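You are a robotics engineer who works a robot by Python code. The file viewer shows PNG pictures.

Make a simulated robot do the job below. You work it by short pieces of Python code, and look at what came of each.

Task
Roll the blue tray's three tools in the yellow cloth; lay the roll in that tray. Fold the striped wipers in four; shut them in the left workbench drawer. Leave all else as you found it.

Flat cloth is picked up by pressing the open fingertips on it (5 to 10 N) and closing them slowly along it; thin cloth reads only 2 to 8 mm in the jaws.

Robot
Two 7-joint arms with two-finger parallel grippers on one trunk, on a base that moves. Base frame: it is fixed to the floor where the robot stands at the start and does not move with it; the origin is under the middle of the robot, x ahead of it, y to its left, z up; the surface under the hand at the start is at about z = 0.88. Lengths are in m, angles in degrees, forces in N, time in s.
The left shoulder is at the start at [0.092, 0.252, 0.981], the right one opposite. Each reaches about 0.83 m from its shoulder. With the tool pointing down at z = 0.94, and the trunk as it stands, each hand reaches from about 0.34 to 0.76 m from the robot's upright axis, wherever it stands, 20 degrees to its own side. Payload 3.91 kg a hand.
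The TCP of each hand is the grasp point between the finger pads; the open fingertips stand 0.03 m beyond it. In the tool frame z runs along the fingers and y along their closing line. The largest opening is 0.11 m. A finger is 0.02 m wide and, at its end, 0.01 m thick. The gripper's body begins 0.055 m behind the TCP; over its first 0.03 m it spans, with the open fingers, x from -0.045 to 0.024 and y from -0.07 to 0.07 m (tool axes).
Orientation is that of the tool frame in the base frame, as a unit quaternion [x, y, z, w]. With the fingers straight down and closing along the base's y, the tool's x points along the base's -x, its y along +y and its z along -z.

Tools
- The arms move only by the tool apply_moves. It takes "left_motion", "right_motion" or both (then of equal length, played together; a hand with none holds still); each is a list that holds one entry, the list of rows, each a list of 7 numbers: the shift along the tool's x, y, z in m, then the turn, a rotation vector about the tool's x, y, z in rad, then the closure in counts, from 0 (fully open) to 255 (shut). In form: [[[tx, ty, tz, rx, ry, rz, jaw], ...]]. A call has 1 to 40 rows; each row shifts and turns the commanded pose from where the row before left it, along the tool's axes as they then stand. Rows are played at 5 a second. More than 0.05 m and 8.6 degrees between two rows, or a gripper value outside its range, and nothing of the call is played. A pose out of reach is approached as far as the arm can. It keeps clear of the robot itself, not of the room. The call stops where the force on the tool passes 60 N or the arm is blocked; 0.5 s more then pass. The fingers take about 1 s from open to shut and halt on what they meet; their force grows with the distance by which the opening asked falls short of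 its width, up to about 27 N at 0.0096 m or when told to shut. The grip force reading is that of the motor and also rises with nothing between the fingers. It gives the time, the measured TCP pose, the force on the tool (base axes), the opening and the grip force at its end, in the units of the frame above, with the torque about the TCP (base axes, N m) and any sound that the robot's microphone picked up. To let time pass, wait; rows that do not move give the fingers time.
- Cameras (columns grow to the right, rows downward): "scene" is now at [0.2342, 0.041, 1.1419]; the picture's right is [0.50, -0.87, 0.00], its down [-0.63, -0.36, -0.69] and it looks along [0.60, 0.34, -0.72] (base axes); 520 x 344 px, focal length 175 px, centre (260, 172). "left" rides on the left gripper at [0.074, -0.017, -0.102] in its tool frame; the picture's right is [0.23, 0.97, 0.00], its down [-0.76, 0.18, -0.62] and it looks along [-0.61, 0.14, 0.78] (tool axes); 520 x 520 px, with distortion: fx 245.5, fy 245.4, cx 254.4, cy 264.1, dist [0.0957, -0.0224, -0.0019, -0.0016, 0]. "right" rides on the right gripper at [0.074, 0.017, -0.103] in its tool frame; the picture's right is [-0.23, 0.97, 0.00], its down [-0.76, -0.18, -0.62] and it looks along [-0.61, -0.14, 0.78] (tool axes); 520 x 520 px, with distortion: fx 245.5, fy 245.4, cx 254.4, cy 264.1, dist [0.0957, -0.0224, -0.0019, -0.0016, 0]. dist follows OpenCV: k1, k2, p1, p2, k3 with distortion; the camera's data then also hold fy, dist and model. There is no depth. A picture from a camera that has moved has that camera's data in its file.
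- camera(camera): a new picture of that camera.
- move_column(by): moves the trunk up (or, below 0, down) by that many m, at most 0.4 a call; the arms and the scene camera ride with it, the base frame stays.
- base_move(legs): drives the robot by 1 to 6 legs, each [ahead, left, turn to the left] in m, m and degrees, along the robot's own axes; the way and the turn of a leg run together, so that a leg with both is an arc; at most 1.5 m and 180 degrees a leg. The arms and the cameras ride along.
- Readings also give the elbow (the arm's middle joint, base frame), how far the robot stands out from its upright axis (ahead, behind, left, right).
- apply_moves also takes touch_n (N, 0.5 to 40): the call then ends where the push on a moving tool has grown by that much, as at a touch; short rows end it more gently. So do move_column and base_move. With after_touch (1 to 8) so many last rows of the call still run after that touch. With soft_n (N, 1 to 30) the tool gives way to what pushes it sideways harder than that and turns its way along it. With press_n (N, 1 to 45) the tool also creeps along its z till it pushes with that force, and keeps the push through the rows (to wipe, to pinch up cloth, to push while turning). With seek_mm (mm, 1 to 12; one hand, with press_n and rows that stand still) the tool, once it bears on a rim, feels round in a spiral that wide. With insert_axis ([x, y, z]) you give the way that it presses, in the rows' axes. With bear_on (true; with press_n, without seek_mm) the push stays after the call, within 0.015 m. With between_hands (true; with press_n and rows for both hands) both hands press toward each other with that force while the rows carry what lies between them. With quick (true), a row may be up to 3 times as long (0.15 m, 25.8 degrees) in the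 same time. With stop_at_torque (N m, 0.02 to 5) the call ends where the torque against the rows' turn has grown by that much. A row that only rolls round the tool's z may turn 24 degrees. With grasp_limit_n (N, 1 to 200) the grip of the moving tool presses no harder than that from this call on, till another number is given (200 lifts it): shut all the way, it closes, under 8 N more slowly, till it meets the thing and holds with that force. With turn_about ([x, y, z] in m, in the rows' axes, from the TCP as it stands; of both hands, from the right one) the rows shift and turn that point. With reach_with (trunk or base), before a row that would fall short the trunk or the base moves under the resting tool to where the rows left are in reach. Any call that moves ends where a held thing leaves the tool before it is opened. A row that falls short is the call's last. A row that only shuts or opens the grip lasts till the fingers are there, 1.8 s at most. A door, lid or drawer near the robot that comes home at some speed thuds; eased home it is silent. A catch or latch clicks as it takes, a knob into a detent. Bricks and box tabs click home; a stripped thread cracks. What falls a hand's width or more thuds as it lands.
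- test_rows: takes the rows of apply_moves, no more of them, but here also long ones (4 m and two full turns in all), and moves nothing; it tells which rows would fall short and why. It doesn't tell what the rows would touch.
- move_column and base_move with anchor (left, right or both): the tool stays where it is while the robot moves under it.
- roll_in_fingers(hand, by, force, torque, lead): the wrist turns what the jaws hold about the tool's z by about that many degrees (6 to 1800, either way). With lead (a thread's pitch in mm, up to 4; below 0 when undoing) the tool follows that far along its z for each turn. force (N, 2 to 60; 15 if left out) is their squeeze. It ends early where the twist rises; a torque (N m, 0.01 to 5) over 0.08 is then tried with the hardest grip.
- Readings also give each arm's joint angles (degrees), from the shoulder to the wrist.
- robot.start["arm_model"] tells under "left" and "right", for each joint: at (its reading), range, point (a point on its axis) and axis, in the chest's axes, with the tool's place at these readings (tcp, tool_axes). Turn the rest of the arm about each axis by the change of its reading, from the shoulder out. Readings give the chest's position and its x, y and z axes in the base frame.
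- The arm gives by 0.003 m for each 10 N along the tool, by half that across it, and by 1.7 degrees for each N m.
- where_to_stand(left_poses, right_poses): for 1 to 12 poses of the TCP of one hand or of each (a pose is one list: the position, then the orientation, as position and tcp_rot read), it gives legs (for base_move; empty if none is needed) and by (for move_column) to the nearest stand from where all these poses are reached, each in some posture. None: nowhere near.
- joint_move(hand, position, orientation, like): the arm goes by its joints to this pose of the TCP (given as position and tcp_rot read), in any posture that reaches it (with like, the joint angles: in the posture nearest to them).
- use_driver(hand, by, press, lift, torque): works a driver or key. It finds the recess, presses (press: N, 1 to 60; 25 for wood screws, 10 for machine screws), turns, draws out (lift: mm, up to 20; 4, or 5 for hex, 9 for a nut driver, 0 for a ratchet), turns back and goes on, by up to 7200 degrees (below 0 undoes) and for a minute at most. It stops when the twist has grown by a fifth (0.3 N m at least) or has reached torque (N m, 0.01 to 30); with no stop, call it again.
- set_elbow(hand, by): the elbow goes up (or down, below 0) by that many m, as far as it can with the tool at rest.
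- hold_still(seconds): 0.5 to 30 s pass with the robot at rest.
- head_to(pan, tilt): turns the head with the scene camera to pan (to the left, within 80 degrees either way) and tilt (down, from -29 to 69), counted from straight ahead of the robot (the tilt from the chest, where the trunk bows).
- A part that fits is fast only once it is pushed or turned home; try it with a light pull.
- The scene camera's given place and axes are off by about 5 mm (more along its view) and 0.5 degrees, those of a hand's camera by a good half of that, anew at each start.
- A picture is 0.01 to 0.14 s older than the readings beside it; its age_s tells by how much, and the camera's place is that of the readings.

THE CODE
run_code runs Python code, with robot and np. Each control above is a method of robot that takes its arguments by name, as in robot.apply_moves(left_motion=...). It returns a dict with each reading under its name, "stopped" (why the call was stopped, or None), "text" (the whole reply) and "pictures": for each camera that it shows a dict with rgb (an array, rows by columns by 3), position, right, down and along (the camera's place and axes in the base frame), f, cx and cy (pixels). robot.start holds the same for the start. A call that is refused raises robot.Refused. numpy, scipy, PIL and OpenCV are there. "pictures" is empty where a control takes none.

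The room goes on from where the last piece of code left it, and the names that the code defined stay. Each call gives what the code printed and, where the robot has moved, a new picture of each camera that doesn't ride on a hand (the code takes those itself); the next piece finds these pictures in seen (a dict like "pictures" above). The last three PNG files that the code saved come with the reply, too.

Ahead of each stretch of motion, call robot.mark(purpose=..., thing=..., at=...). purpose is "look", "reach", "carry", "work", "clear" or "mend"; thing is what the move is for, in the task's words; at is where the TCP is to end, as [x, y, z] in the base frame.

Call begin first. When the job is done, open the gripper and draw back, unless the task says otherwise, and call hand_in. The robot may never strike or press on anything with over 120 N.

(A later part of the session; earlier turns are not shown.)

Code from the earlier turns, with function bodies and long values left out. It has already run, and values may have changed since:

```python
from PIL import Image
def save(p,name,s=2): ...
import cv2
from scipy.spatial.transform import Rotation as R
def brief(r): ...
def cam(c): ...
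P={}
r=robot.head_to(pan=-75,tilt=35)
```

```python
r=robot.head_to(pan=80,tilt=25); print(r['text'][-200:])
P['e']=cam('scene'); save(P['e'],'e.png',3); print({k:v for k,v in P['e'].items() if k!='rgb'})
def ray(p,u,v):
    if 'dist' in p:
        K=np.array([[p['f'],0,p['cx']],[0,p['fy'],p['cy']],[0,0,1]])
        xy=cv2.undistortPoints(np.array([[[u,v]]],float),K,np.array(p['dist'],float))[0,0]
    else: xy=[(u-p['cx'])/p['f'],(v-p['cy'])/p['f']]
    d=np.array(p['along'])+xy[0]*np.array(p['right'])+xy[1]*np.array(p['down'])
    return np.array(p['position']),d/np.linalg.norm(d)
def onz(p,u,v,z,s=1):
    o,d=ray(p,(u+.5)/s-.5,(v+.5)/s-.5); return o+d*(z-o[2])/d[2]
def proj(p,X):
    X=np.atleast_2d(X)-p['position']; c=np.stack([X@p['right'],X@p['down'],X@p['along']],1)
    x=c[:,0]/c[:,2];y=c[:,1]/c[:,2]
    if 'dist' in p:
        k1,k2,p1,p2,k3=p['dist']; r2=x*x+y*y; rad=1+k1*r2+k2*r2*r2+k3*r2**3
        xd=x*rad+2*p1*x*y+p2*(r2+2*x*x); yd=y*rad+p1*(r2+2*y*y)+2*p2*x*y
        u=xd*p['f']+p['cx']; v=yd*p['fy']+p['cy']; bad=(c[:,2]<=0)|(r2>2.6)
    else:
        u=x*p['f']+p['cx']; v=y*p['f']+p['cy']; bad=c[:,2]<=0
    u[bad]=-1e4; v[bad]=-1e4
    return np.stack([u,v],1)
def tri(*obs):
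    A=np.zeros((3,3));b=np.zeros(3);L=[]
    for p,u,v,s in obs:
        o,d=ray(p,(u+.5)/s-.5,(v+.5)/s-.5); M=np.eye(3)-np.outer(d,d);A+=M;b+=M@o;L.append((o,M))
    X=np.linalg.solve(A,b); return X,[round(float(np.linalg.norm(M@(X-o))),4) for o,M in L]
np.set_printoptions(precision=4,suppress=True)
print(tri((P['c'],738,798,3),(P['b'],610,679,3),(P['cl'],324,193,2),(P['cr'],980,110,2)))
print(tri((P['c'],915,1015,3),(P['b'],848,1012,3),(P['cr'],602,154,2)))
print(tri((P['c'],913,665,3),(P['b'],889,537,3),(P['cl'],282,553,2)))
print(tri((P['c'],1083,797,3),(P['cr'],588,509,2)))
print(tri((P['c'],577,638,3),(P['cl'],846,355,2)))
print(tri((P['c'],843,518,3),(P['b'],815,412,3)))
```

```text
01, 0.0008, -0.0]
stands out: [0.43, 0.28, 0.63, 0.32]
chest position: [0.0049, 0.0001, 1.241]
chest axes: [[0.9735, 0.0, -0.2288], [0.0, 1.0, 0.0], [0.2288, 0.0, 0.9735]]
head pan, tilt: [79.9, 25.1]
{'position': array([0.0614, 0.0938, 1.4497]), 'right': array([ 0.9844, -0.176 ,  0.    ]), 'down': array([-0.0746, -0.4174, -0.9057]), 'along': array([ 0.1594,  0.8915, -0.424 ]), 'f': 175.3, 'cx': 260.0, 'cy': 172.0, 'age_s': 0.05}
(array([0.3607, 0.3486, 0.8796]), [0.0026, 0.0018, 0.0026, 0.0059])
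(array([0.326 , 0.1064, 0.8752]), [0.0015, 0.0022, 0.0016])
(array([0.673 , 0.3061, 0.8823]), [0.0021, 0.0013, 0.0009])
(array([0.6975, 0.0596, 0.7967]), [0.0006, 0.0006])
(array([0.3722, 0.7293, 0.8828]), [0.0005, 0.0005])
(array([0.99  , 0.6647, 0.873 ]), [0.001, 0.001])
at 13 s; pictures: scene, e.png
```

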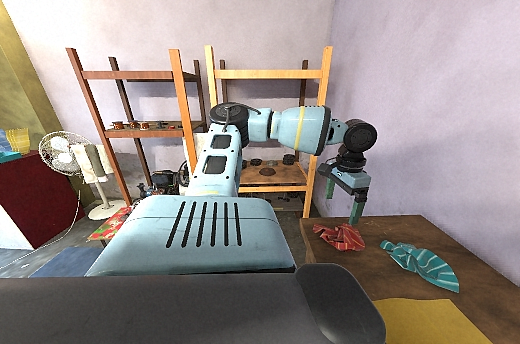

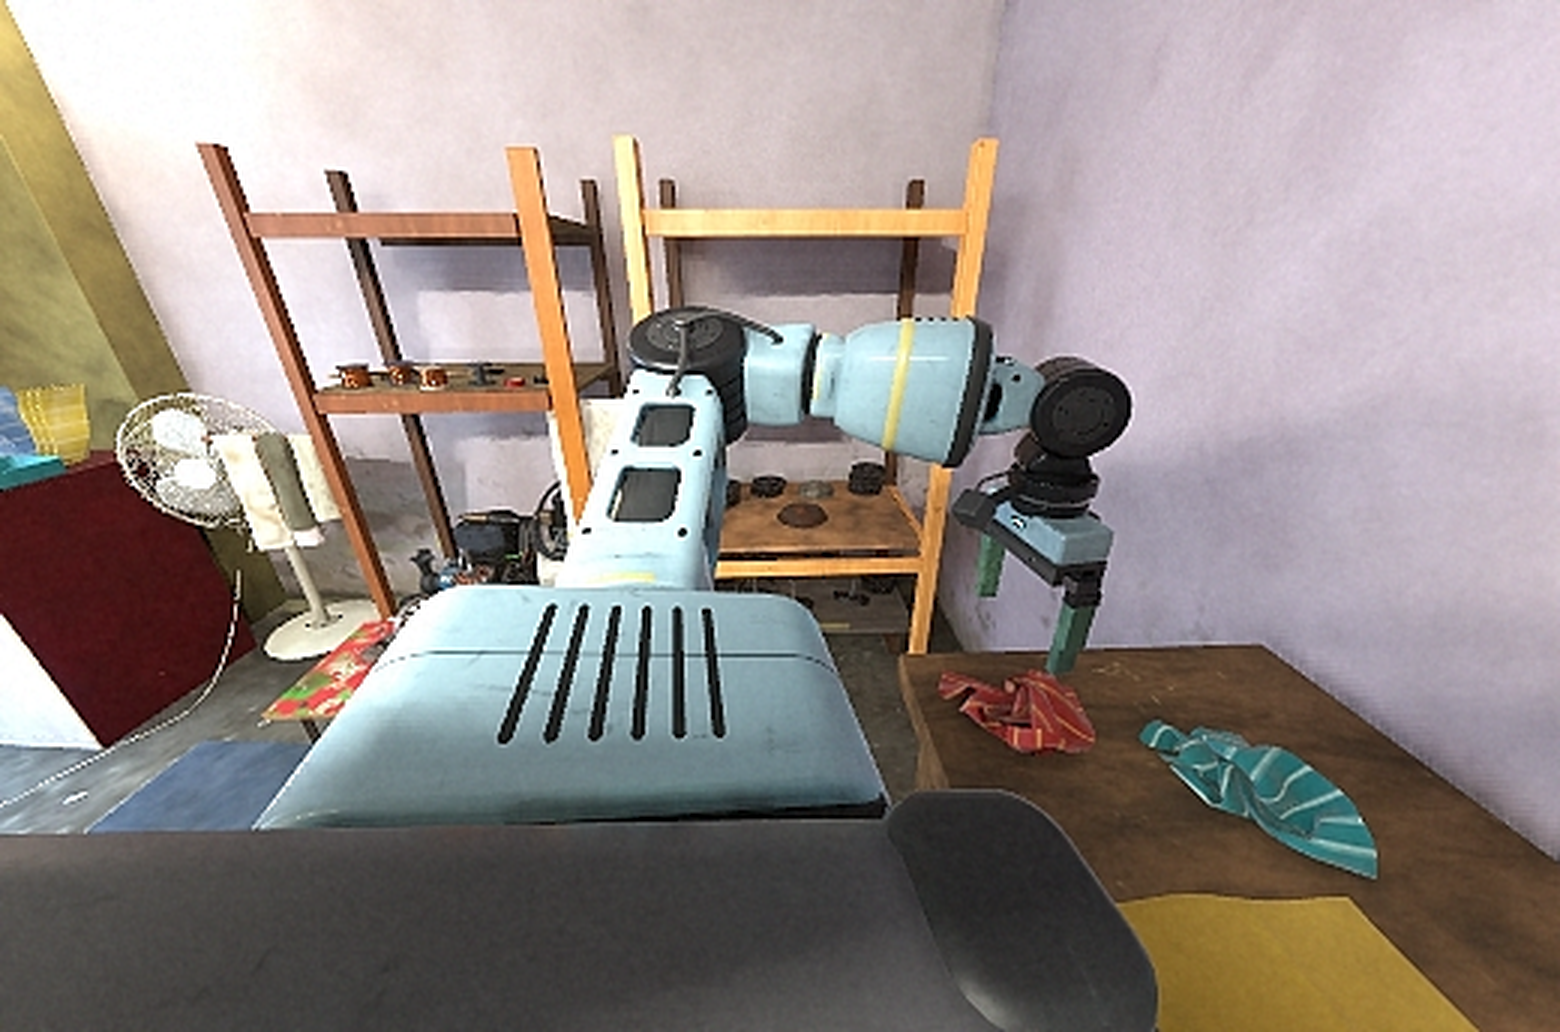

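```python
def ortho(p,z,x0,x1,y0,y1,res=0.002,grid=0.1):
    # top view: up = +x, left = +y
    xs=np.arange(x1,x0,-res); ys=np.arange(y1,y0,-res)
    Y,X=np.meshgrid(ys,xs); pts=np.stack([X.ravel(),Y.ravel(),np.full(X.size,z)],1)
    uv=proj(p,pts).astype(np.float32).reshape(X.shape+(2,))
    im=cv2.remap(p['rgb'],uv[...,0],uv[...,1],cv2.INTER_CUBIC)
    if grid:
        ov=im.copy()
        for x in np.arange(np.ceil(x0/grid)*grid,x1,grid):
            r=int(round((x1-x)/res)); cv2.line(ov,(0,r),(im.shape[1],r),(255,255,255),1)
        for y in np.arange(np.ceil(y0/grid)*grid,y1,grid):
            c=int(round((y1-y)/res)); cv2.line(ov,(c,0),(c,im.shape[0]),(255,255,255),1)
        im=cv2.addWeighted(ov,0.3,im,0.7,0)
        for x in np.arange(np.ceil(x0/grid)*grid,x1,grid):
            r=int(round((x1-x)/res)); cv2.putText(im,'%.2f'%x,(2,r-2),0,0.4,(255,255,0),1)
        for y in np.arange(np.ceil(y0/grid)*grid,y1,grid):
            c=int(round((y1-y)/res)); cv2.putText(im,'%.2f'%y,(c+2,12),0,0.4,(0,255,255),1)
    return im
def sv(im,name): Image.fromarray(im).save(name)
a=ortho(P['cl'],0,-1,1,-1,1.5,0.005,0.25); b=ortho(P['cr'],0,-1,1,-1,1.5,0.005,0.25);c=ortho(P['b'],0,-1,1,-1,1.5,0.005,0.25);d=ortho(P['e'],0,-2,0,-0.5,2,0.005,0.25)
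sv(np.vstack([np.hstack([a,b]),np.hstack([c,d])]),'floor.png')
sv(np.hstack([ortho(P['cl'],.88,0.2,1.05,0.1,0.8,0.001),ortho(P['cr'],.88,0.2,1.05,-0.5,0.4,0.001)]),'top.png')
```

```text
at 13 s; pictures: floor.png, top.png
```

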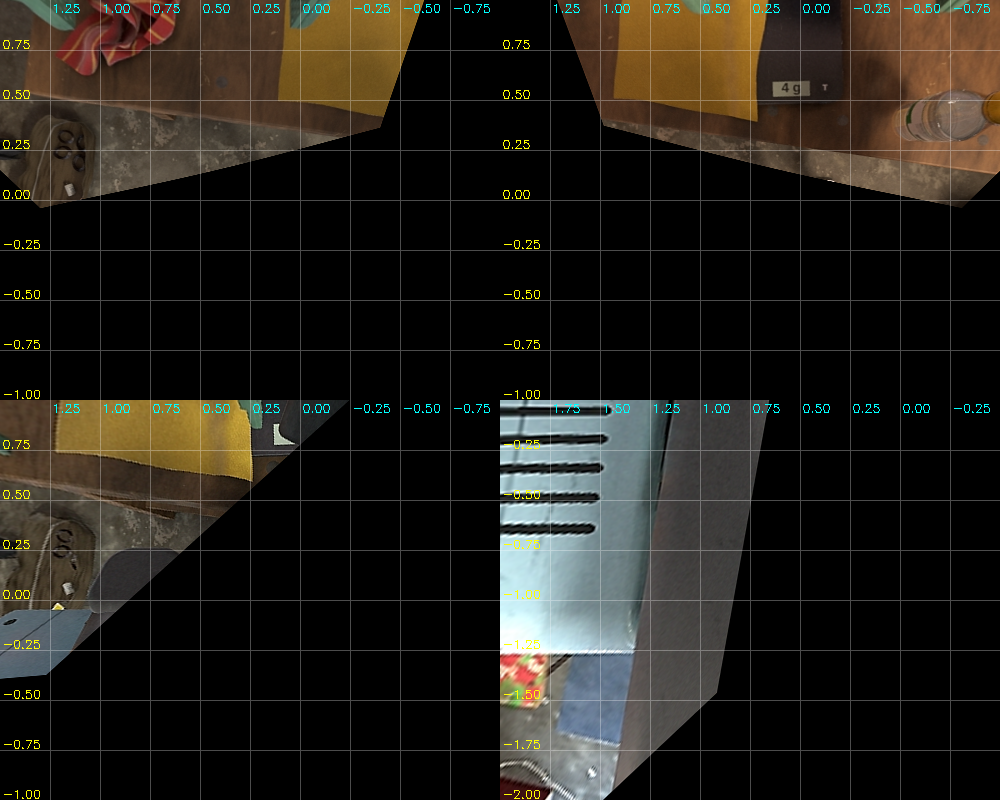

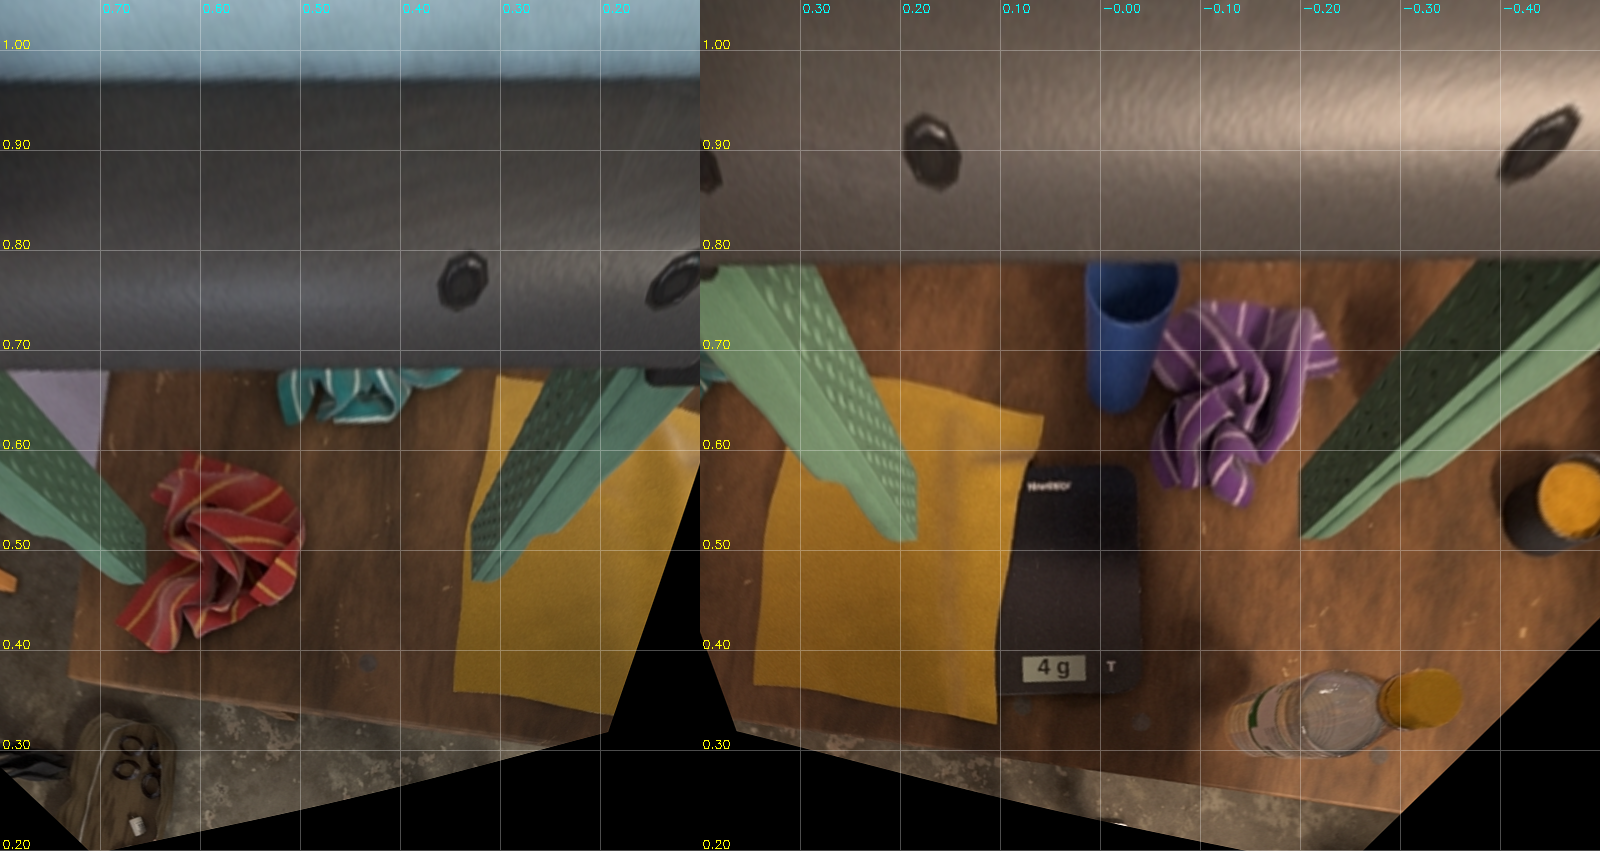

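```python
robot.mark(purpose='look',thing='blue tray and workbench drawers',at=[-0.35,0.3,1.23])
r=robot.base_move(legs=[[-0.15,0,0],[0,0,115]]); brief(r); print(r['text'][-100:])
P['f']=cam('scene'); save(P['f'],'f.png',3); print({k:v for k,v in P['f'].items() if k!='rgb'})
P['fl']=cam('left');P['fr']=cam('right'); sv(np.hstack([P['fl']['rgb'],P['fr']['rgb']]),'lr.png')
```

```text
stopped None
  time 18.7
  left_position [-0.7269, 0.1479, 1.1621]
  left_tcp_rot [0.84, -0.543, 0.0, 0.003]
  left_force [-0.1, -0.1, 0.0]
  left_gripper_width 0.11
  right_position [-0.324, 0.3208, 1.2292]
  right_tcp_rot [0.84, -0.543, -0.001, -0.002]
  right_force [-0.1, -0.2, 0.0]
  right_gripper_width 0.11
  robot x, y, heading [-0.1437, 0.0026, 114.0]
  chest position [-0.1508, 0.0044, 1.2409]
  head pan, tilt [79.9, 25.1]
  trunk travel left (down, up) [-0.489, 0.025]
.8889, -0.2289], [-0.9131, -0.4077, 0.0001], [-0.0933, 0.2091, 0.9734]]
head pan, tilt: [79.9, 25.1]
{'position': array([-0.2596,  0.0179,  1.4497]), 'right': array([-0.2406,  0.9706, -0.0001]), 'down': array([ 0.4115,  0.1019, -0.9057]), 'along': array([-0.8791, -0.218 , -0.424 ]), 'f': 175.3, 'cx': 260.0, 'cy': 172.0, 'age_s': 0.052}
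at 19 s; pictures: scene, f.png, lr.png
```

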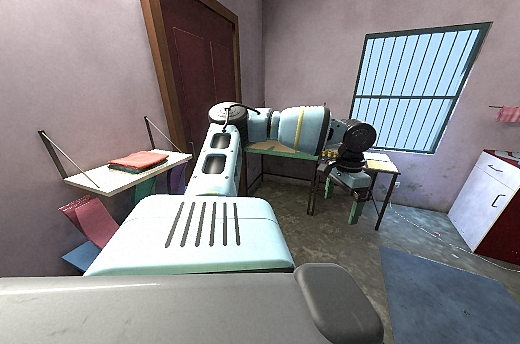

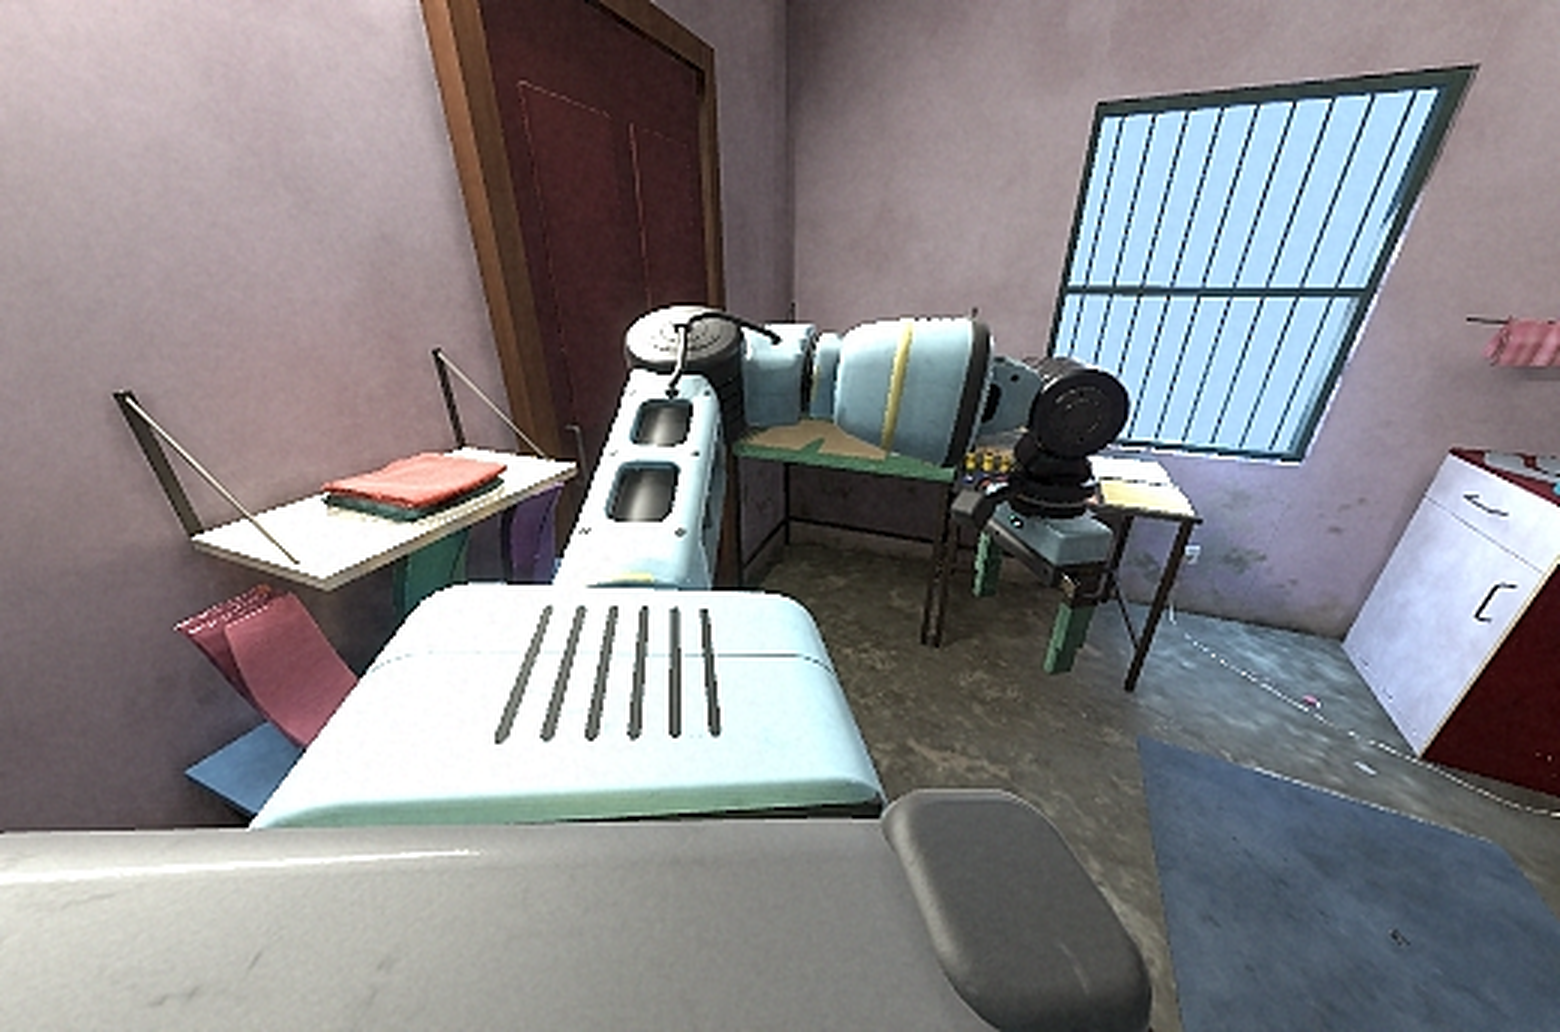

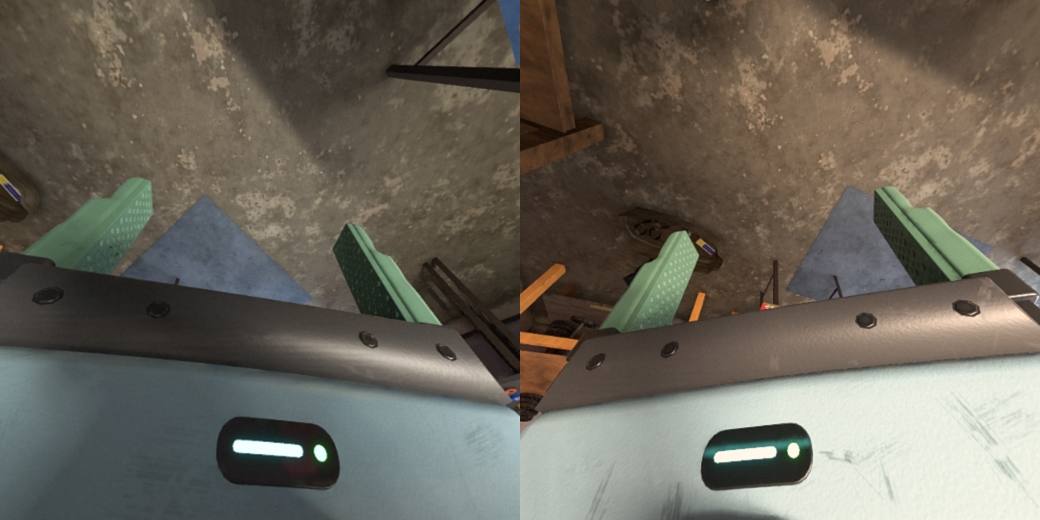

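```python
r=robot.head_to(pan=25,tilt=20)
P['g']=cam('scene'); save(P['g'],'g.png',3); print({k:v for k,v in P['g'].items() if k!='rgb'})
AM=robot.start['arm_model']
def fk(hand,q):
    m=AM[hand]; Rm=np.eye(3); t=np.zeros(3); pts=[]
    for i in range(7):
        p=np.array(m['point'][i]); a=np.array(m['axis'][i]); a=a/np.linalg.norm(a)
        pts.append(Rm@p+t)
        Ri=R.from_rotvec(a*np.radians(q[i]-m['at'][i])).as_matrix()
        t=Rm@(p-Ri@p)+t; Rm=Rm@Ri
    return Rm@np.array(m['tcp'])+t, Rm@np.array(m['tool_axes']).T, np.array(pts)
def chest(r): return np.array(r['chest position']), np.array(r['chest axes']).T
for h in ['left','right']:
    c,Rc=chest(r); p,Rt,pts=fk(h,r[h+'_joint angles']); print(c+Rc@p, r[h+'_position'], R.from_matrix(Rc@Rt).as_quat(), r[h+'_tcp_rot'])
    print(fk(h,[0]*7))
```

```text
{'position': array([-0.24  ,  0.1039,  1.458 ]), 'right': array([0.6553, 0.7554, 0.    ]), 'down': array([ 0.2595, -0.2251, -0.9391]), 'along': array([-0.7094,  0.6154, -0.3436]), 'f': 175.3, 'cx': 260.0, 'cy': 172.0, 'age_s': 0.028}
[-0.7266  0.1474  1.1617] [-0.727, 0.1477, 1.1622] [ 0.8393 -0.5437  0.0006  0.0032] [0.84, -0.543, 0.0, 0.003]
(array([ 0.0198,  0.252 , -0.83  ]), array([[-1.    , -0.0002, -0.    ],
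       [-0.0002,  1.    , -0.    ],
       [ 0.    , -0.0001, -1.    ]]), array([[ 0.02  ,  0.182 ,  0.    ],
       [ 0.02  ,  0.252 ,  0.    ],
       [ 0.0199,  0.252 , -0.0999],
       [ 0.0499,  0.252 , -0.3328],
       [ 0.0199,  0.252 , -0.4311],
       [ 0.0199,  0.252 , -0.64  ],
       [ 0.0199,  0.2521, -0.695 ]]))
[-0.3243  0.3206  1.2292] [-0.3241, 0.3207, 1.2293] [ 0.8398 -0.5428 -0.0005 -0.0031] [0.84, -0.543, -0.001, -0.002]
(array([ 0.0198, -0.2519, -0.83  ]), array([[-1.    ,  0.    , -0.0001],
       [-0.    ,  1.    ,  0.0001],
       [ 0.0002,  0.    , -1.0001]]), array([[ 0.02  , -0.182 ,  0.    ],
       [ 0.02  , -0.252 ,  0.    ],
       [ 0.02  , -0.252 , -0.0998],
       [ 0.05  , -0.2521, -0.3328],
       [ 0.02  , -0.252 , -0.4311],
       [ 0.02  , -0.252 , -0.64  ],
       [ 0.0199, -0.2519, -0.6951]]))
at 20 s; pictures: scene, g.png
```

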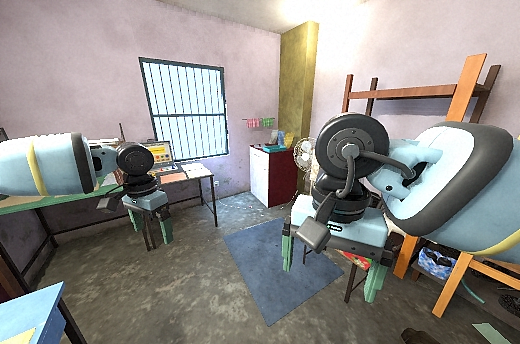

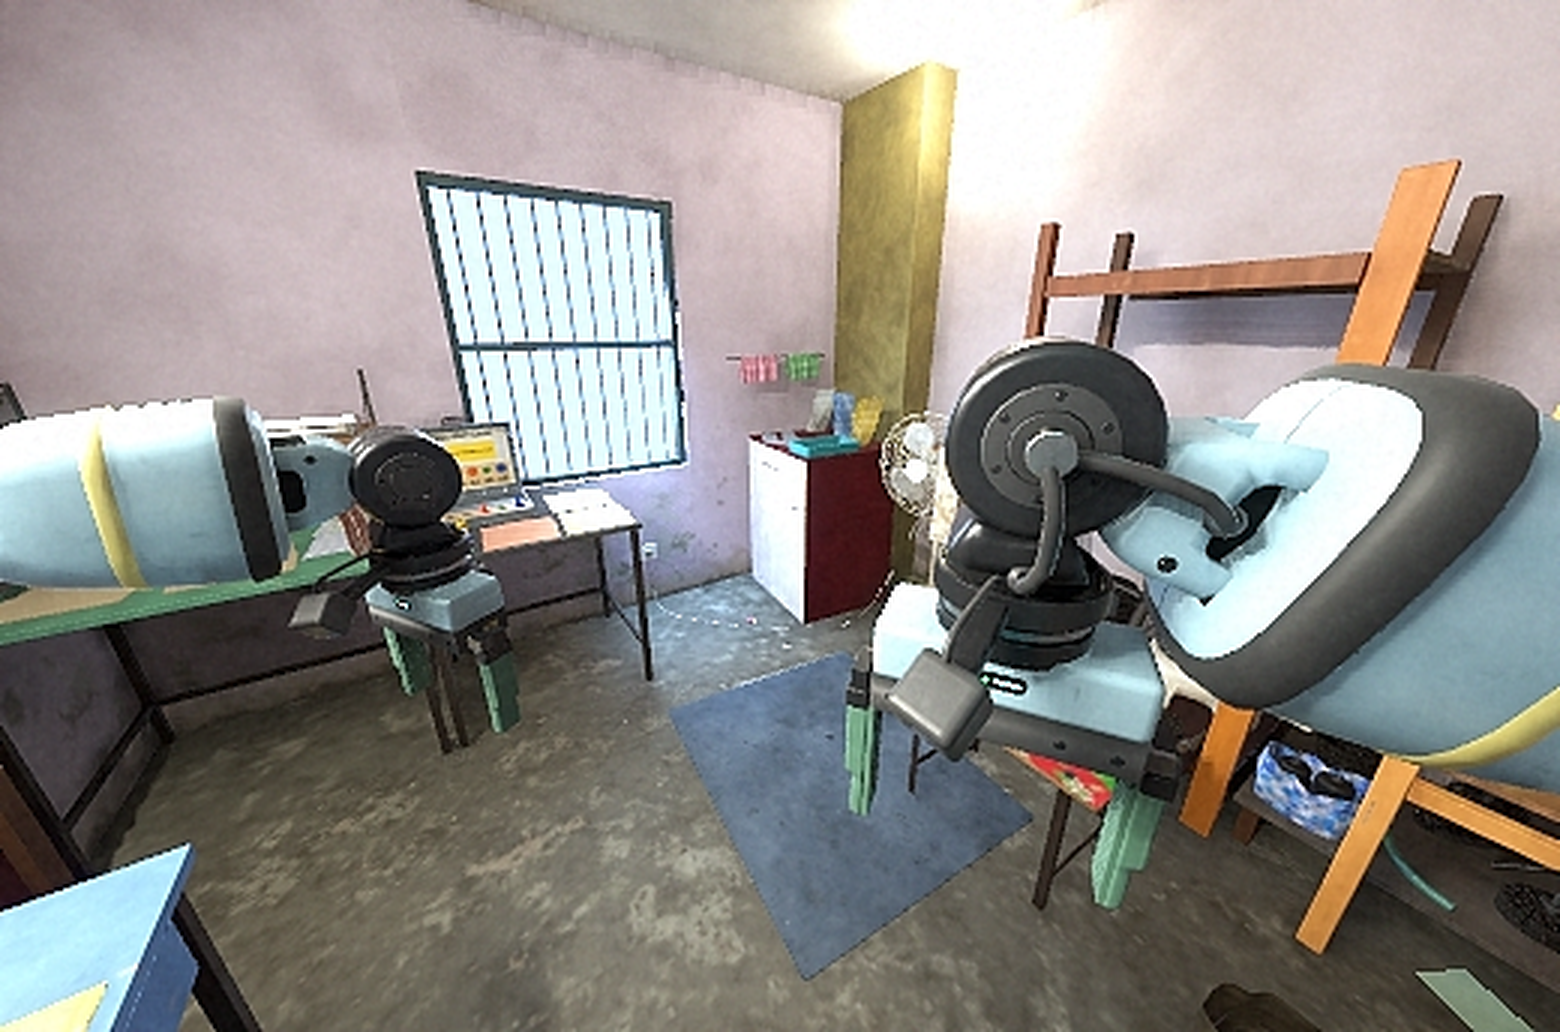

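```python
from scipy.optimize import least_squares
ST={'r':r}
def st():
    ST['r']=robot.camera(camera='scene'); return ST['r']
def Rz(a): return R.from_euler('z',a,degrees=True).as_matrix()
DOWN=np.diag([-1.,1,-1])
def base(r=None):
    r=r or ST['r']; x,y,h=r['robot x, y, heading']; return np.array([x,y,0]),Rz(h),h
def r2w(p,r=None):
    o,Rb,h=base(r); return o+Rb@np.array(p,float)
def w2r(p,r=None):
    o,Rb,h=base(r); return Rb.T@(np.array(p,float)-o)
LIM=np.array(AM['left']['range'])
def ik(hand,p,Rt,c,Rc,q0,w=0.002,qpref=None):
    pc=Rc.T@(np.array(p)-c); Rr=Rc.T@Rt; qp=np.array(q0 if qpref is None else qpref,float)
    def f(q):
        pp,RR,_=fk(hand,q); return np.r_[(pp-pc)*10,R.from_matrix(RR@Rr.T).as_rotvec()*2,w*np.radians(q-qp)]
    s=least_squares(f,np.clip(q0,LIM[:,0]+3.1,LIM[:,1]-3.1),bounds=(LIM[:,0]+3,LIM[:,1]-3),x_scale=50)
    return s.x,np.linalg.norm(s.fun[:3])/10,np.degrees(np.linalg.norm(s.fun[3:6])/2)
r=st(); print(r.keys()); c,Rc=chest(r); o,Rb,h=base(r)
for hand,s in [('left',1),('right',-1)]:
  for pr in [(0.35,0.25*s,1.0),(0.38,0.3*s,1.0)]:
    for q0 in [[10,30,0,90,0,0,0],r[hand+'_joint angles'],[0,60,0,100,90,-90,0],[0,60,0,100,-90,90,0]]:
        q,e,a=ik(hand,r2w(pr),Rb@DOWN,c,Rc,q0); print(hand,pr,q.round(0),round(e,4),round(a,1),w2r(c+Rc@fk(hand,q)[2][3]))
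```

```text
dict_keys(['stopped', 'text', 'taken', 'pictures'])
Traceback (most recent call last):
  File "code10", line 21, in <module>
    r=st(); print(r.keys()); c,Rc=chest(r); o,Rb,h=base(r)
                                  ~~~~~^^^
  File "code9", line 13, in chest
    def chest(r): return np.array(r['chest position']), np.array(r['chest axes']).T
                                  ~^^^^^^^^^^^^^^^^^^
KeyError: 'chest position'
at 20 s; pictures: none, as the robot has not moved
```

```python
def st():
    ST['r']=robot.hold_still(seconds=0.5); return ST['r']
def keep(r):
    ST['r']=r; return r
r=st(); c,Rc=chest(r); o,Rb,h=base(r)
for hand,s in [('left',1),('right',-1)]:
  for pr in [(0.35,0.25*s,1.0),(0.40,0.3*s,1.0)]:
    for q0 in [[10,30,0,90,0,0,0],r[hand+'_joint angles'],[0,60,0,100,90,-90,0],[0,60,0,100,-90,90,0]]:
        q,e,a=ik(hand,r2w(pr),Rb@DOWN,c,Rc,q0); print(hand,pr,q.round(0),round(e,4),round(a,1),w2r(c+Rc@fk(hand,q)[2][3]))
```

```text
left (0.35, 0.25, 1.0) [  57.   50.  -45.  129.   71. -112.   64.] 0.0 0.0 [0.1993 0.4976 1.0839]
left (0.35, 0.25, 1.0) [-36. 140.  30. 129.  98. -49.  70.] 0.0 0.0 [0.2418 0.4586 1.3901]
left (0.35, 0.25, 1.0) [  57.   50.  -45.  129.   71. -112.   64.] 0.0 0.0 [0.1993 0.4976 1.0839]
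left (0.35, 0.25, 1.0) [  57.   50.  -45.  129. -109.  112. -116.] 0.0 0.0 [0.1993 0.4976 1.0838]
left (0.4, 0.3, 1.0) [  56.   51.  -38.  118.   69. -112.   50.] 0.0 0.0 [0.1926 0.503  1.0849]
left (0.4, 0.3, 1.0) [-36. 137.  27. 118. 105. -50.  53.] 0.0 0.0 [0.2324 0.4739 1.3822]
left (0.4, 0.3, 1.0) [  56.   51.  -38.  118.   69. -112.   50.] 0.0 0.0 [0.1926 0.503  1.0849]
left (0.4, 0.3, 1.0) [  56.   50.  -38.  118. -111.  112. -130.] 0.0 0.0 [0.1927 0.503  1.0849]
right (0.35, -0.25, 1.0) [  55.   51.  -42.  129.   71. -112.   62.] 0.0 0.0 [ 0.1911 -0.4922  1.0839]
right (0.35, -0.25, 1.0) [  91.   61.  -85.  129.  -98.   89. -112.] 0.0 0.0 [ 0.207  -0.5234  1.1995]
right (0.35, -0.25, 1.0) [  55.   51.  -42.  129.   71. -112.   62.] 0.0 0.0 [ 0.1911 -0.4922  1.0839]
right (0.35, -0.25, 1.0) [  55.   51.  -42.  129. -109.  112. -118.] 0.0 0.0 [ 0.1909 -0.4923  1.0838]
right (0.4, -0.3, 1.0) [  54.   52.  -36.  118.   69. -112.   48.] 0.0 0.0 [ 0.1862 -0.4961  1.085 ]
right (0.4, -0.3, 1.0) [  92.   64.  -85.  118.  -97.   88. -126.] 0.0 0.0 [ 0.1958 -0.5311  1.2048]
right (0.4, -0.3, 1.0) [  54.   52.  -36.  118.   69. -112.   48.] 0.0 0.0 [ 0.1862 -0.4961  1.085 ]
right (0.4, -0.3, 1.0) [  54.   52.  -36.  118. -111.  112. -132.] 0.0 0.0 [ 0.1861 -0.4962  1.0849]
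at 21 s; pictures: scene
```

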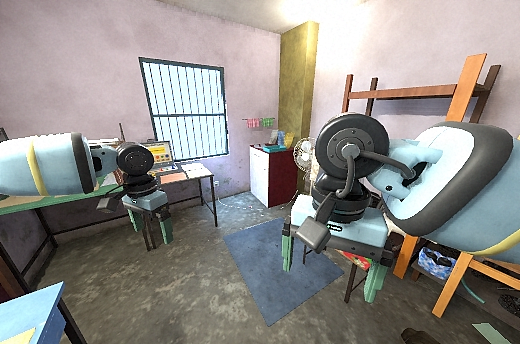

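```python
def Rtool(yaw=0,pitch=0,roll=0):
    # yaw: heading of the hand (0: camera toward -x); pitch: fingers tilt toward heading
    return Rz(yaw)@R.from_euler('y',-pitch,degrees=True).as_matrix()@R.from_euler('x',roll,degrees=True).as_matrix()@DOWN
print(onz(P['fl'],388,72,0),[onz(P['g'],192,845,z,3) for z in (.75,.8,.85,.9)])
print('cab',onz(P['g'],805,622,0,3),onz(P['f'],1420,755,0,3),onz(P['e'],105,748,0,3), onz(P['f'],1342,640,0,3))
print('mat',onz(P['g'],670,712,0,3),onz(P['g'],808,977,0,3),onz(P['g'],1032,818,0,3))
for hand,s,q0 in [('left',1,[10,30,-20,110,80,-70,20]),('right',-1,[10,30,-20,110,-100,70,-150])]:
  for pr in [(0.40,0.25*s,1.05),(0.38,0.25*s,1.02)]:
    for pit in (40,55):
        q,e,a=ik(hand,r2w(pr),Rtool(h,pit),c,Rc,q0); print(hand,pr,pit,q.round(0),round(e,4),round(a,1),w2r(c+Rc@fk(hand,q)[2][3]))
```

```text
[-1.1326 -0.1972  0.    ] [array([-1.2163, -0.1788,  0.75  ]), array([-1.1474, -0.1588,  0.8   ]), array([-1.0784, -0.1388,  0.85  ]), array([-1.0095, -0.1189,  0.9   ])]
cab [-1.9632  1.7646  0.    ] [-1.9721  1.7691  0.    ] [-1.9473  1.7421  0.    ] [-2.6293  1.9356  0.    ]
mat [-1.8238  0.8889  0.    ] [-0.8016  0.6762  0.    ] [-0.6506  1.5056 -0.    ]
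left (0.4, 0.25, 1.05) 40 [  36.   31.  -19.  141.   25. -112.   38.] 0.0095 1.8 [0.1595 0.4231 0.9798]
left (0.4, 0.25, 1.05) 55 [ 22. -20.   7. 141. -10. -95. -20.] 0.0335 3.4 [0.1003 0.1475 0.9305]
left (0.38, 0.25, 1.02) 40 [  26.   20.  -12.  141.   13. -112.   24.] 0.0198 3.4 [0.1193 0.3642 0.9344]
left (0.38, 0.25, 1.02) 55 [ 12. -20.   7. 141.  -7. -85. -20.] 0.0422 2.2 [0.0476 0.1473 0.922 ]
right (0.4, -0.25, 1.05) 40 [  59.   60.  -50.  141. -139.   91. -114.] 0.01 1.9 [ 0.1709 -0.5234  1.1213]
right (0.4, -0.25, 1.05) 55 [  65.   65.  -66.  141. -158.   79. -105.] 0.0341 3.4 [ 0.163  -0.535   1.1417]
right (0.38, -0.25, 1.02) 40 [  63.   64.  -62.  141. -142.   85. -109.] 0.0203 3.5 [ 0.1647 -0.5327  1.1374]
right (0.38, -0.25, 1.02) 55 [  73.   67.  -82.  141. -161.   75.  -98.] 0.0401 5.9 [ 0.1624 -0.5408  1.1609]
at 21 s; pictures: none, as the robot has not moved
```

```python
for hand,s,q0 in [('left',1,[30,25,-15,110,60,-90,40]),('right',-1,[30,25,-15,110,-120,90,-140])]:
  for pr in [(0.48,0.25*s,1.03),(0.46,0.25*s,1.0)]:
    for pit in (20,35,45):
        q,e,a=ik(hand,r2w(pr),Rtool(h,pit),c,Rc,q0); print(hand,pr,pit,q.round(0),round(e,4),round(a,1),w2r(c+Rc@fk(hand,q)[2][3]))
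```

```text
left (0.48, 0.25, 1.03) 20 [  55.   34.  -31.  116.   43. -112.   42.] 0.0 0.0 [0.2308 0.432  1.0406]
left (0.48, 0.25, 1.03) 35 [  45.   34.  -27.  125.   30. -103.   40.] 0.0 0.0 [0.1958 0.4349 1.0114]
left (0.48, 0.25, 1.03) 45 [ 39.  35. -25. 129.  20. -94.  39.] 0.0 0.0 [0.1684 0.437  0.9944]
left (0.46, 0.25, 1.0) 20 [  47.   34.  -29.  119.   39. -111.   41.] 0.0 0.0 [0.2052 0.4308 1.0156]
left (0.46, 0.25, 1.0) 35 [  39.   35.  -27.  128.   26. -100.   41.] 0.0 0.0 [0.1674 0.4398 0.9958]
left (0.46, 0.25, 1.0) 45 [ 32.  35. -25. 131.  16. -91.  40.] 0.0 0.0 [0.1372 0.4397 0.9802]
right (0.48, -0.25, 1.03) 20 [  53.   35.  -29.  116. -137.  112. -139.] 0.0 0.0 [ 0.2257 -0.4249  1.0386]
right (0.48, -0.25, 1.03) 35 [  44.   36.  -25.  125. -149.  102. -141.] 0.0 0.0 [ 0.1902 -0.4313  1.0132]
right (0.48, -0.25, 1.03) 45 [  37.   36.  -23.  129. -158.   93. -142.] 0.0 0.0 [ 0.1624 -0.4331  0.9964]
right (0.46, -0.25, 1.0) 20 [  47.   35.  -27.  119. -140.  110. -140.] 0.0 0.0 [ 0.2002 -0.4272  1.0175]
right (0.46, -0.25, 1.0) 35 [  37.   37.  -25.  128. -152.   99. -140.] 0.0 0.0 [ 0.1616 -0.4361  0.9982]
right (0.46, -0.25, 1.0) 45 [  32.   40.  -25.  132. -161.   89. -138.] 0.0 0.0 [ 0.1349 -0.4482  0.9944]
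at 21 s; pictures: none, as the robot has not moved
```

```python
def pose(hand,r=None):
    r=r or ST['r']; return np.array(r[hand+'_position']),R.from_quat(r[hand+'_tcp_rot']).as_matrix()
def quat(Rm): return [float(x) for x in R.from_matrix(Rm).as_quat()]
def L(a): return [float(x) for x in a]
def mark(p,t,at): robot.mark(purpose=p,thing=t,at=L(at))
def show(r=None):
    r=r or ST['r']
    print('t',r['time'],'stop:',r['stopped'],'| base',r['robot x, y, heading'],'chest',r['chest position'],'head',r['head pan, tilt'])
    for h in ('left','right'):
        print(' ',h,r[h+'_position'],r[h+'_tcp_rot'],'F',r[h+'_force'],'w',r[h+'_gripper_width'],'g',r[h+'_grasp_force'],'q',r[h+'_joint angles'],'elb',r[h+'_elbow'])
    known=('time','left_','right_','trunk travel','robot x','stands out','chest ','head pan')
    for ln in r['text'].split('\n'):
        if ln.strip() and not ln.startswith(known): print('  >>',ln)
for hand,s,q0 in [('left',1,[50,34,-30,118,40,-108,42]),('right',-1,[50,34,-30,118,-140,108,-140])]:
    p=r2w((0.48,0.25*s,1.05)); Rt=Rtool(h,25); q,e,a=ik(hand,p,Rt,c,Rc,q0)
    mark('look','blue tray and workbench drawers',p)
    keep(robot.joint_move(hand=hand,position=L(p),orientation=quat(Rt),like=L(q)))
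keep(robot.head_to(pan=70,tilt=30)); show()
P['h']=cam('scene'); save(P['h'],'h.png',3)
```

```text
t 28.2 stop: None | base [-0.1437, 0.0026, 114.0] chest [-0.1508, 0.0042, 1.2409] head [70.0, 30.0]
  left [-0.5678, 0.3397, 1.05] [0.819, -0.531, -0.182, -0.118] F [-0.4, -0.3, 0.2] w 0.11 g 0.1 q [61.4, 42.1, -39.8, 119.1, 48.6, -104.6, 50.0] elb [-0.6651, 0.0251, 1.0801]
  right [-0.1107, 0.5432, 1.0498] [0.82, -0.531, -0.18, -0.116] F [-0.2, 0.0, -0.1] w 0.11 g 0.1 q [69.8, 50.2, -51.3, 119.1, -124.3, 96.0, -125.5] elb [0.208, 0.4089, 1.125]
at 28 s; pictures: scene, h.png
```

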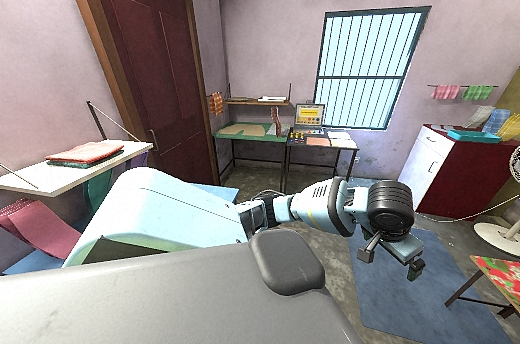

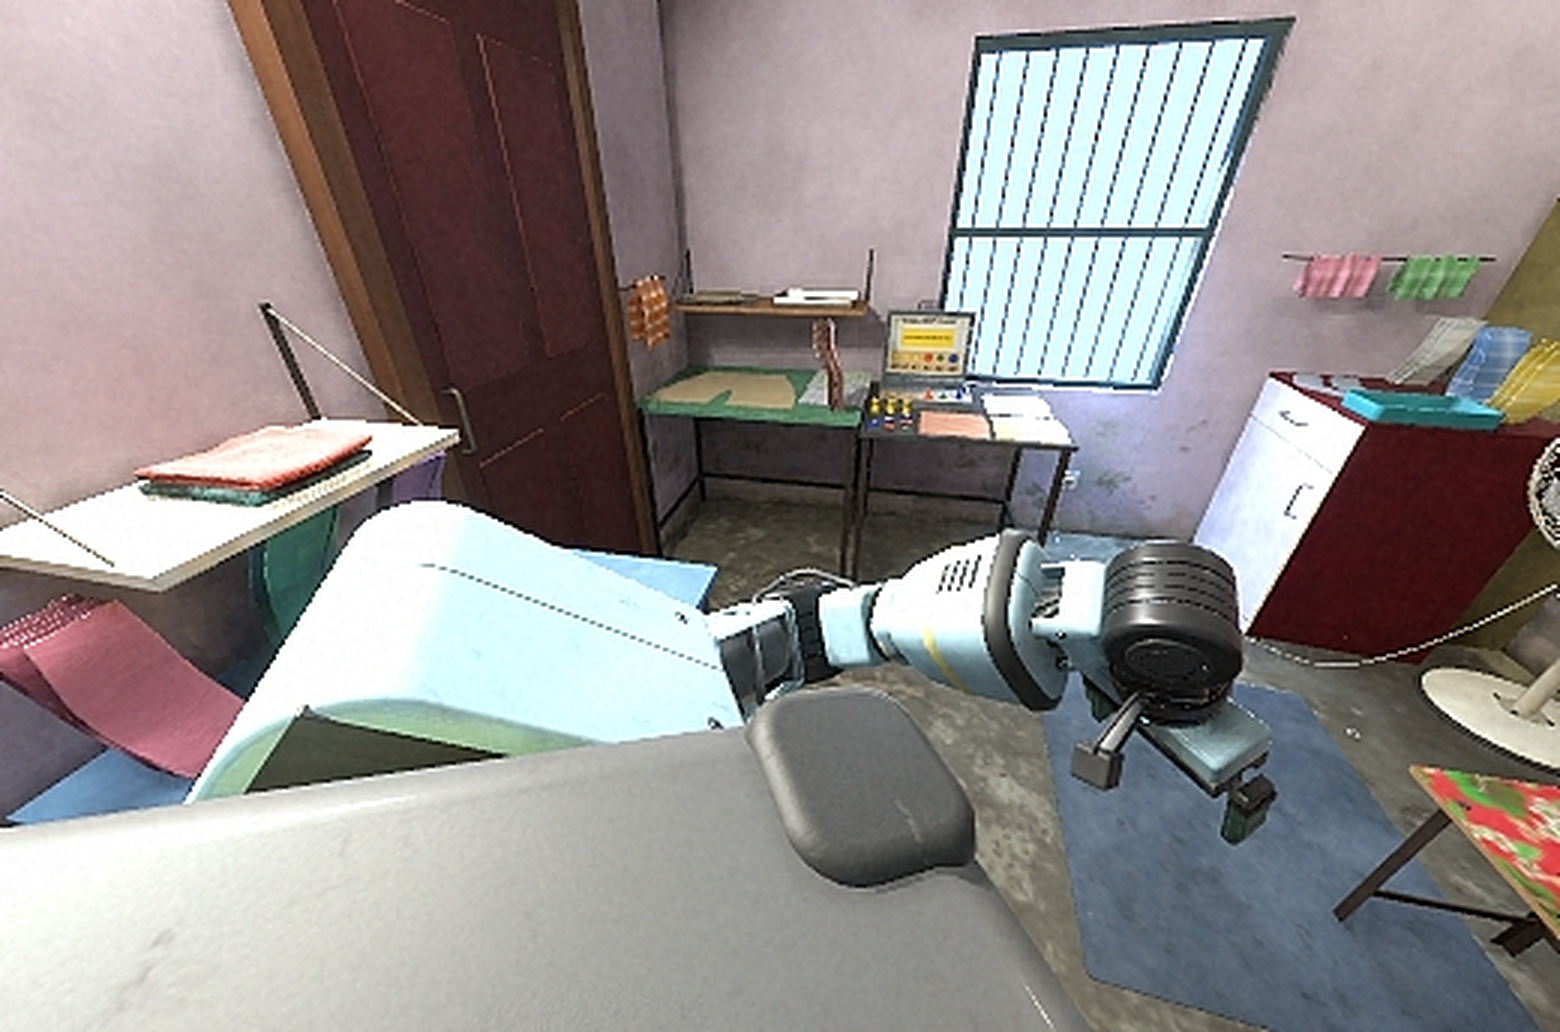

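```python
def crop(p,u0,v0,u1,v1,s=6):
    im=Image.fromarray(p['rgb'][v0:v1,u0:u1]); return np.array(im.resize((im.width*s,im.height*s),Image.BICUBIC))
a=crop(P['cr'],0,240,110,370,7); a=(255*(a/255.)**0.6).astype(np.uint8); sv(a,'c1.png')
sv(crop(P['h'],400,80,520,160,10),'c2.png')
print(onz(P['cr'],50,678,.88,2),onz(P['cr'],50,678,.93,2),onz(P['cr'],40,585,.88,2))
```

```text
[ 0.7653 -0.7421  0.88  ] [ 0.7127 -0.6546  0.93  ] [ 0.6023 -0.6118  0.88  ]
at 28 s; pictures: c1.png, c2.png
```

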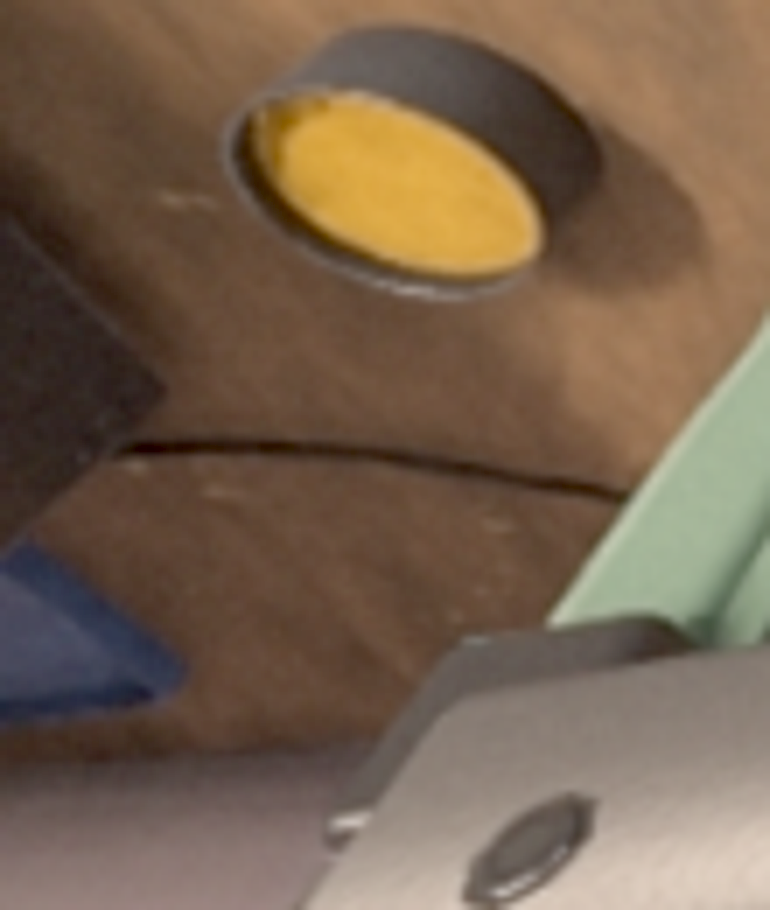

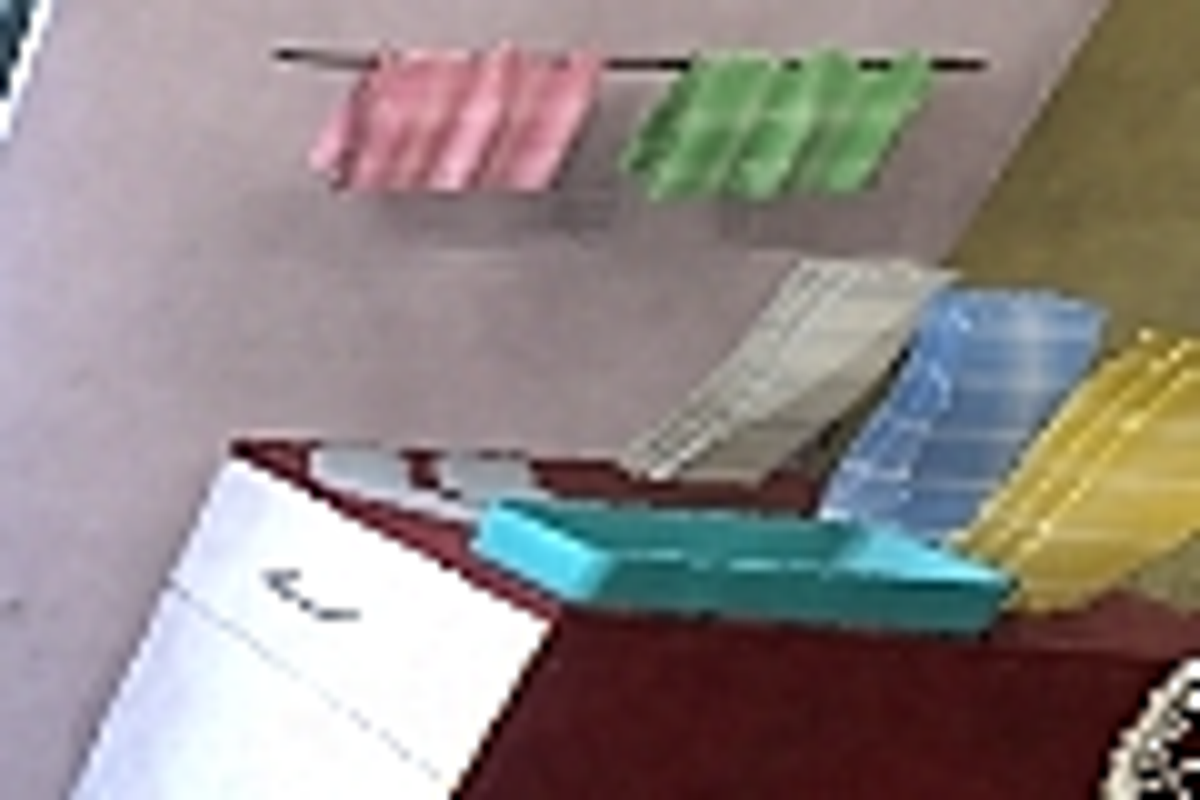

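```python
mark('look','workbench drawers and blue tray',[-0.6,0.0,1.05])
keep(robot.base_move(legs=[[0.6,0,0],[0,0,140]]))
keep(robot.head_to(pan=0,tilt=38)); show()
P['i']=cam('scene'); save(P['i'],'i.png',3)
P['il']=cam('left');P['ir']=cam('right'); save(P['il'],'left.png');save(P['ir'],'right.png')
```

```text
t 39.0 stop: None | base [-0.3953, 0.5544, -107.6] chest [-0.3954, 0.5501, 1.2409] head [0.0, 38.1]
  left [-0.3083, 0.0227, 1.0502] [0.788, 0.576, -0.175, 0.128] F [0.4, 0.2, 0.3] w 0.11 g 0.0 q [61.4, 42.0, -39.8, 119.2, 48.6, -104.7, 50.1] elb [-0.026, 0.1919, 1.08]
  right [-0.7845, 0.1752, 1.0501] [0.788, 0.576, -0.176, 0.128] F [0.1, -0.4, -0.4] w 0.11 g 0.1 q [69.8, 50.3, -51.4, 119.4, -124.7, 96.0, -125.4] elb [-0.9329, 0.488, 1.125]
at 39 s; pictures: scene, i.png, left.png, right.png
```

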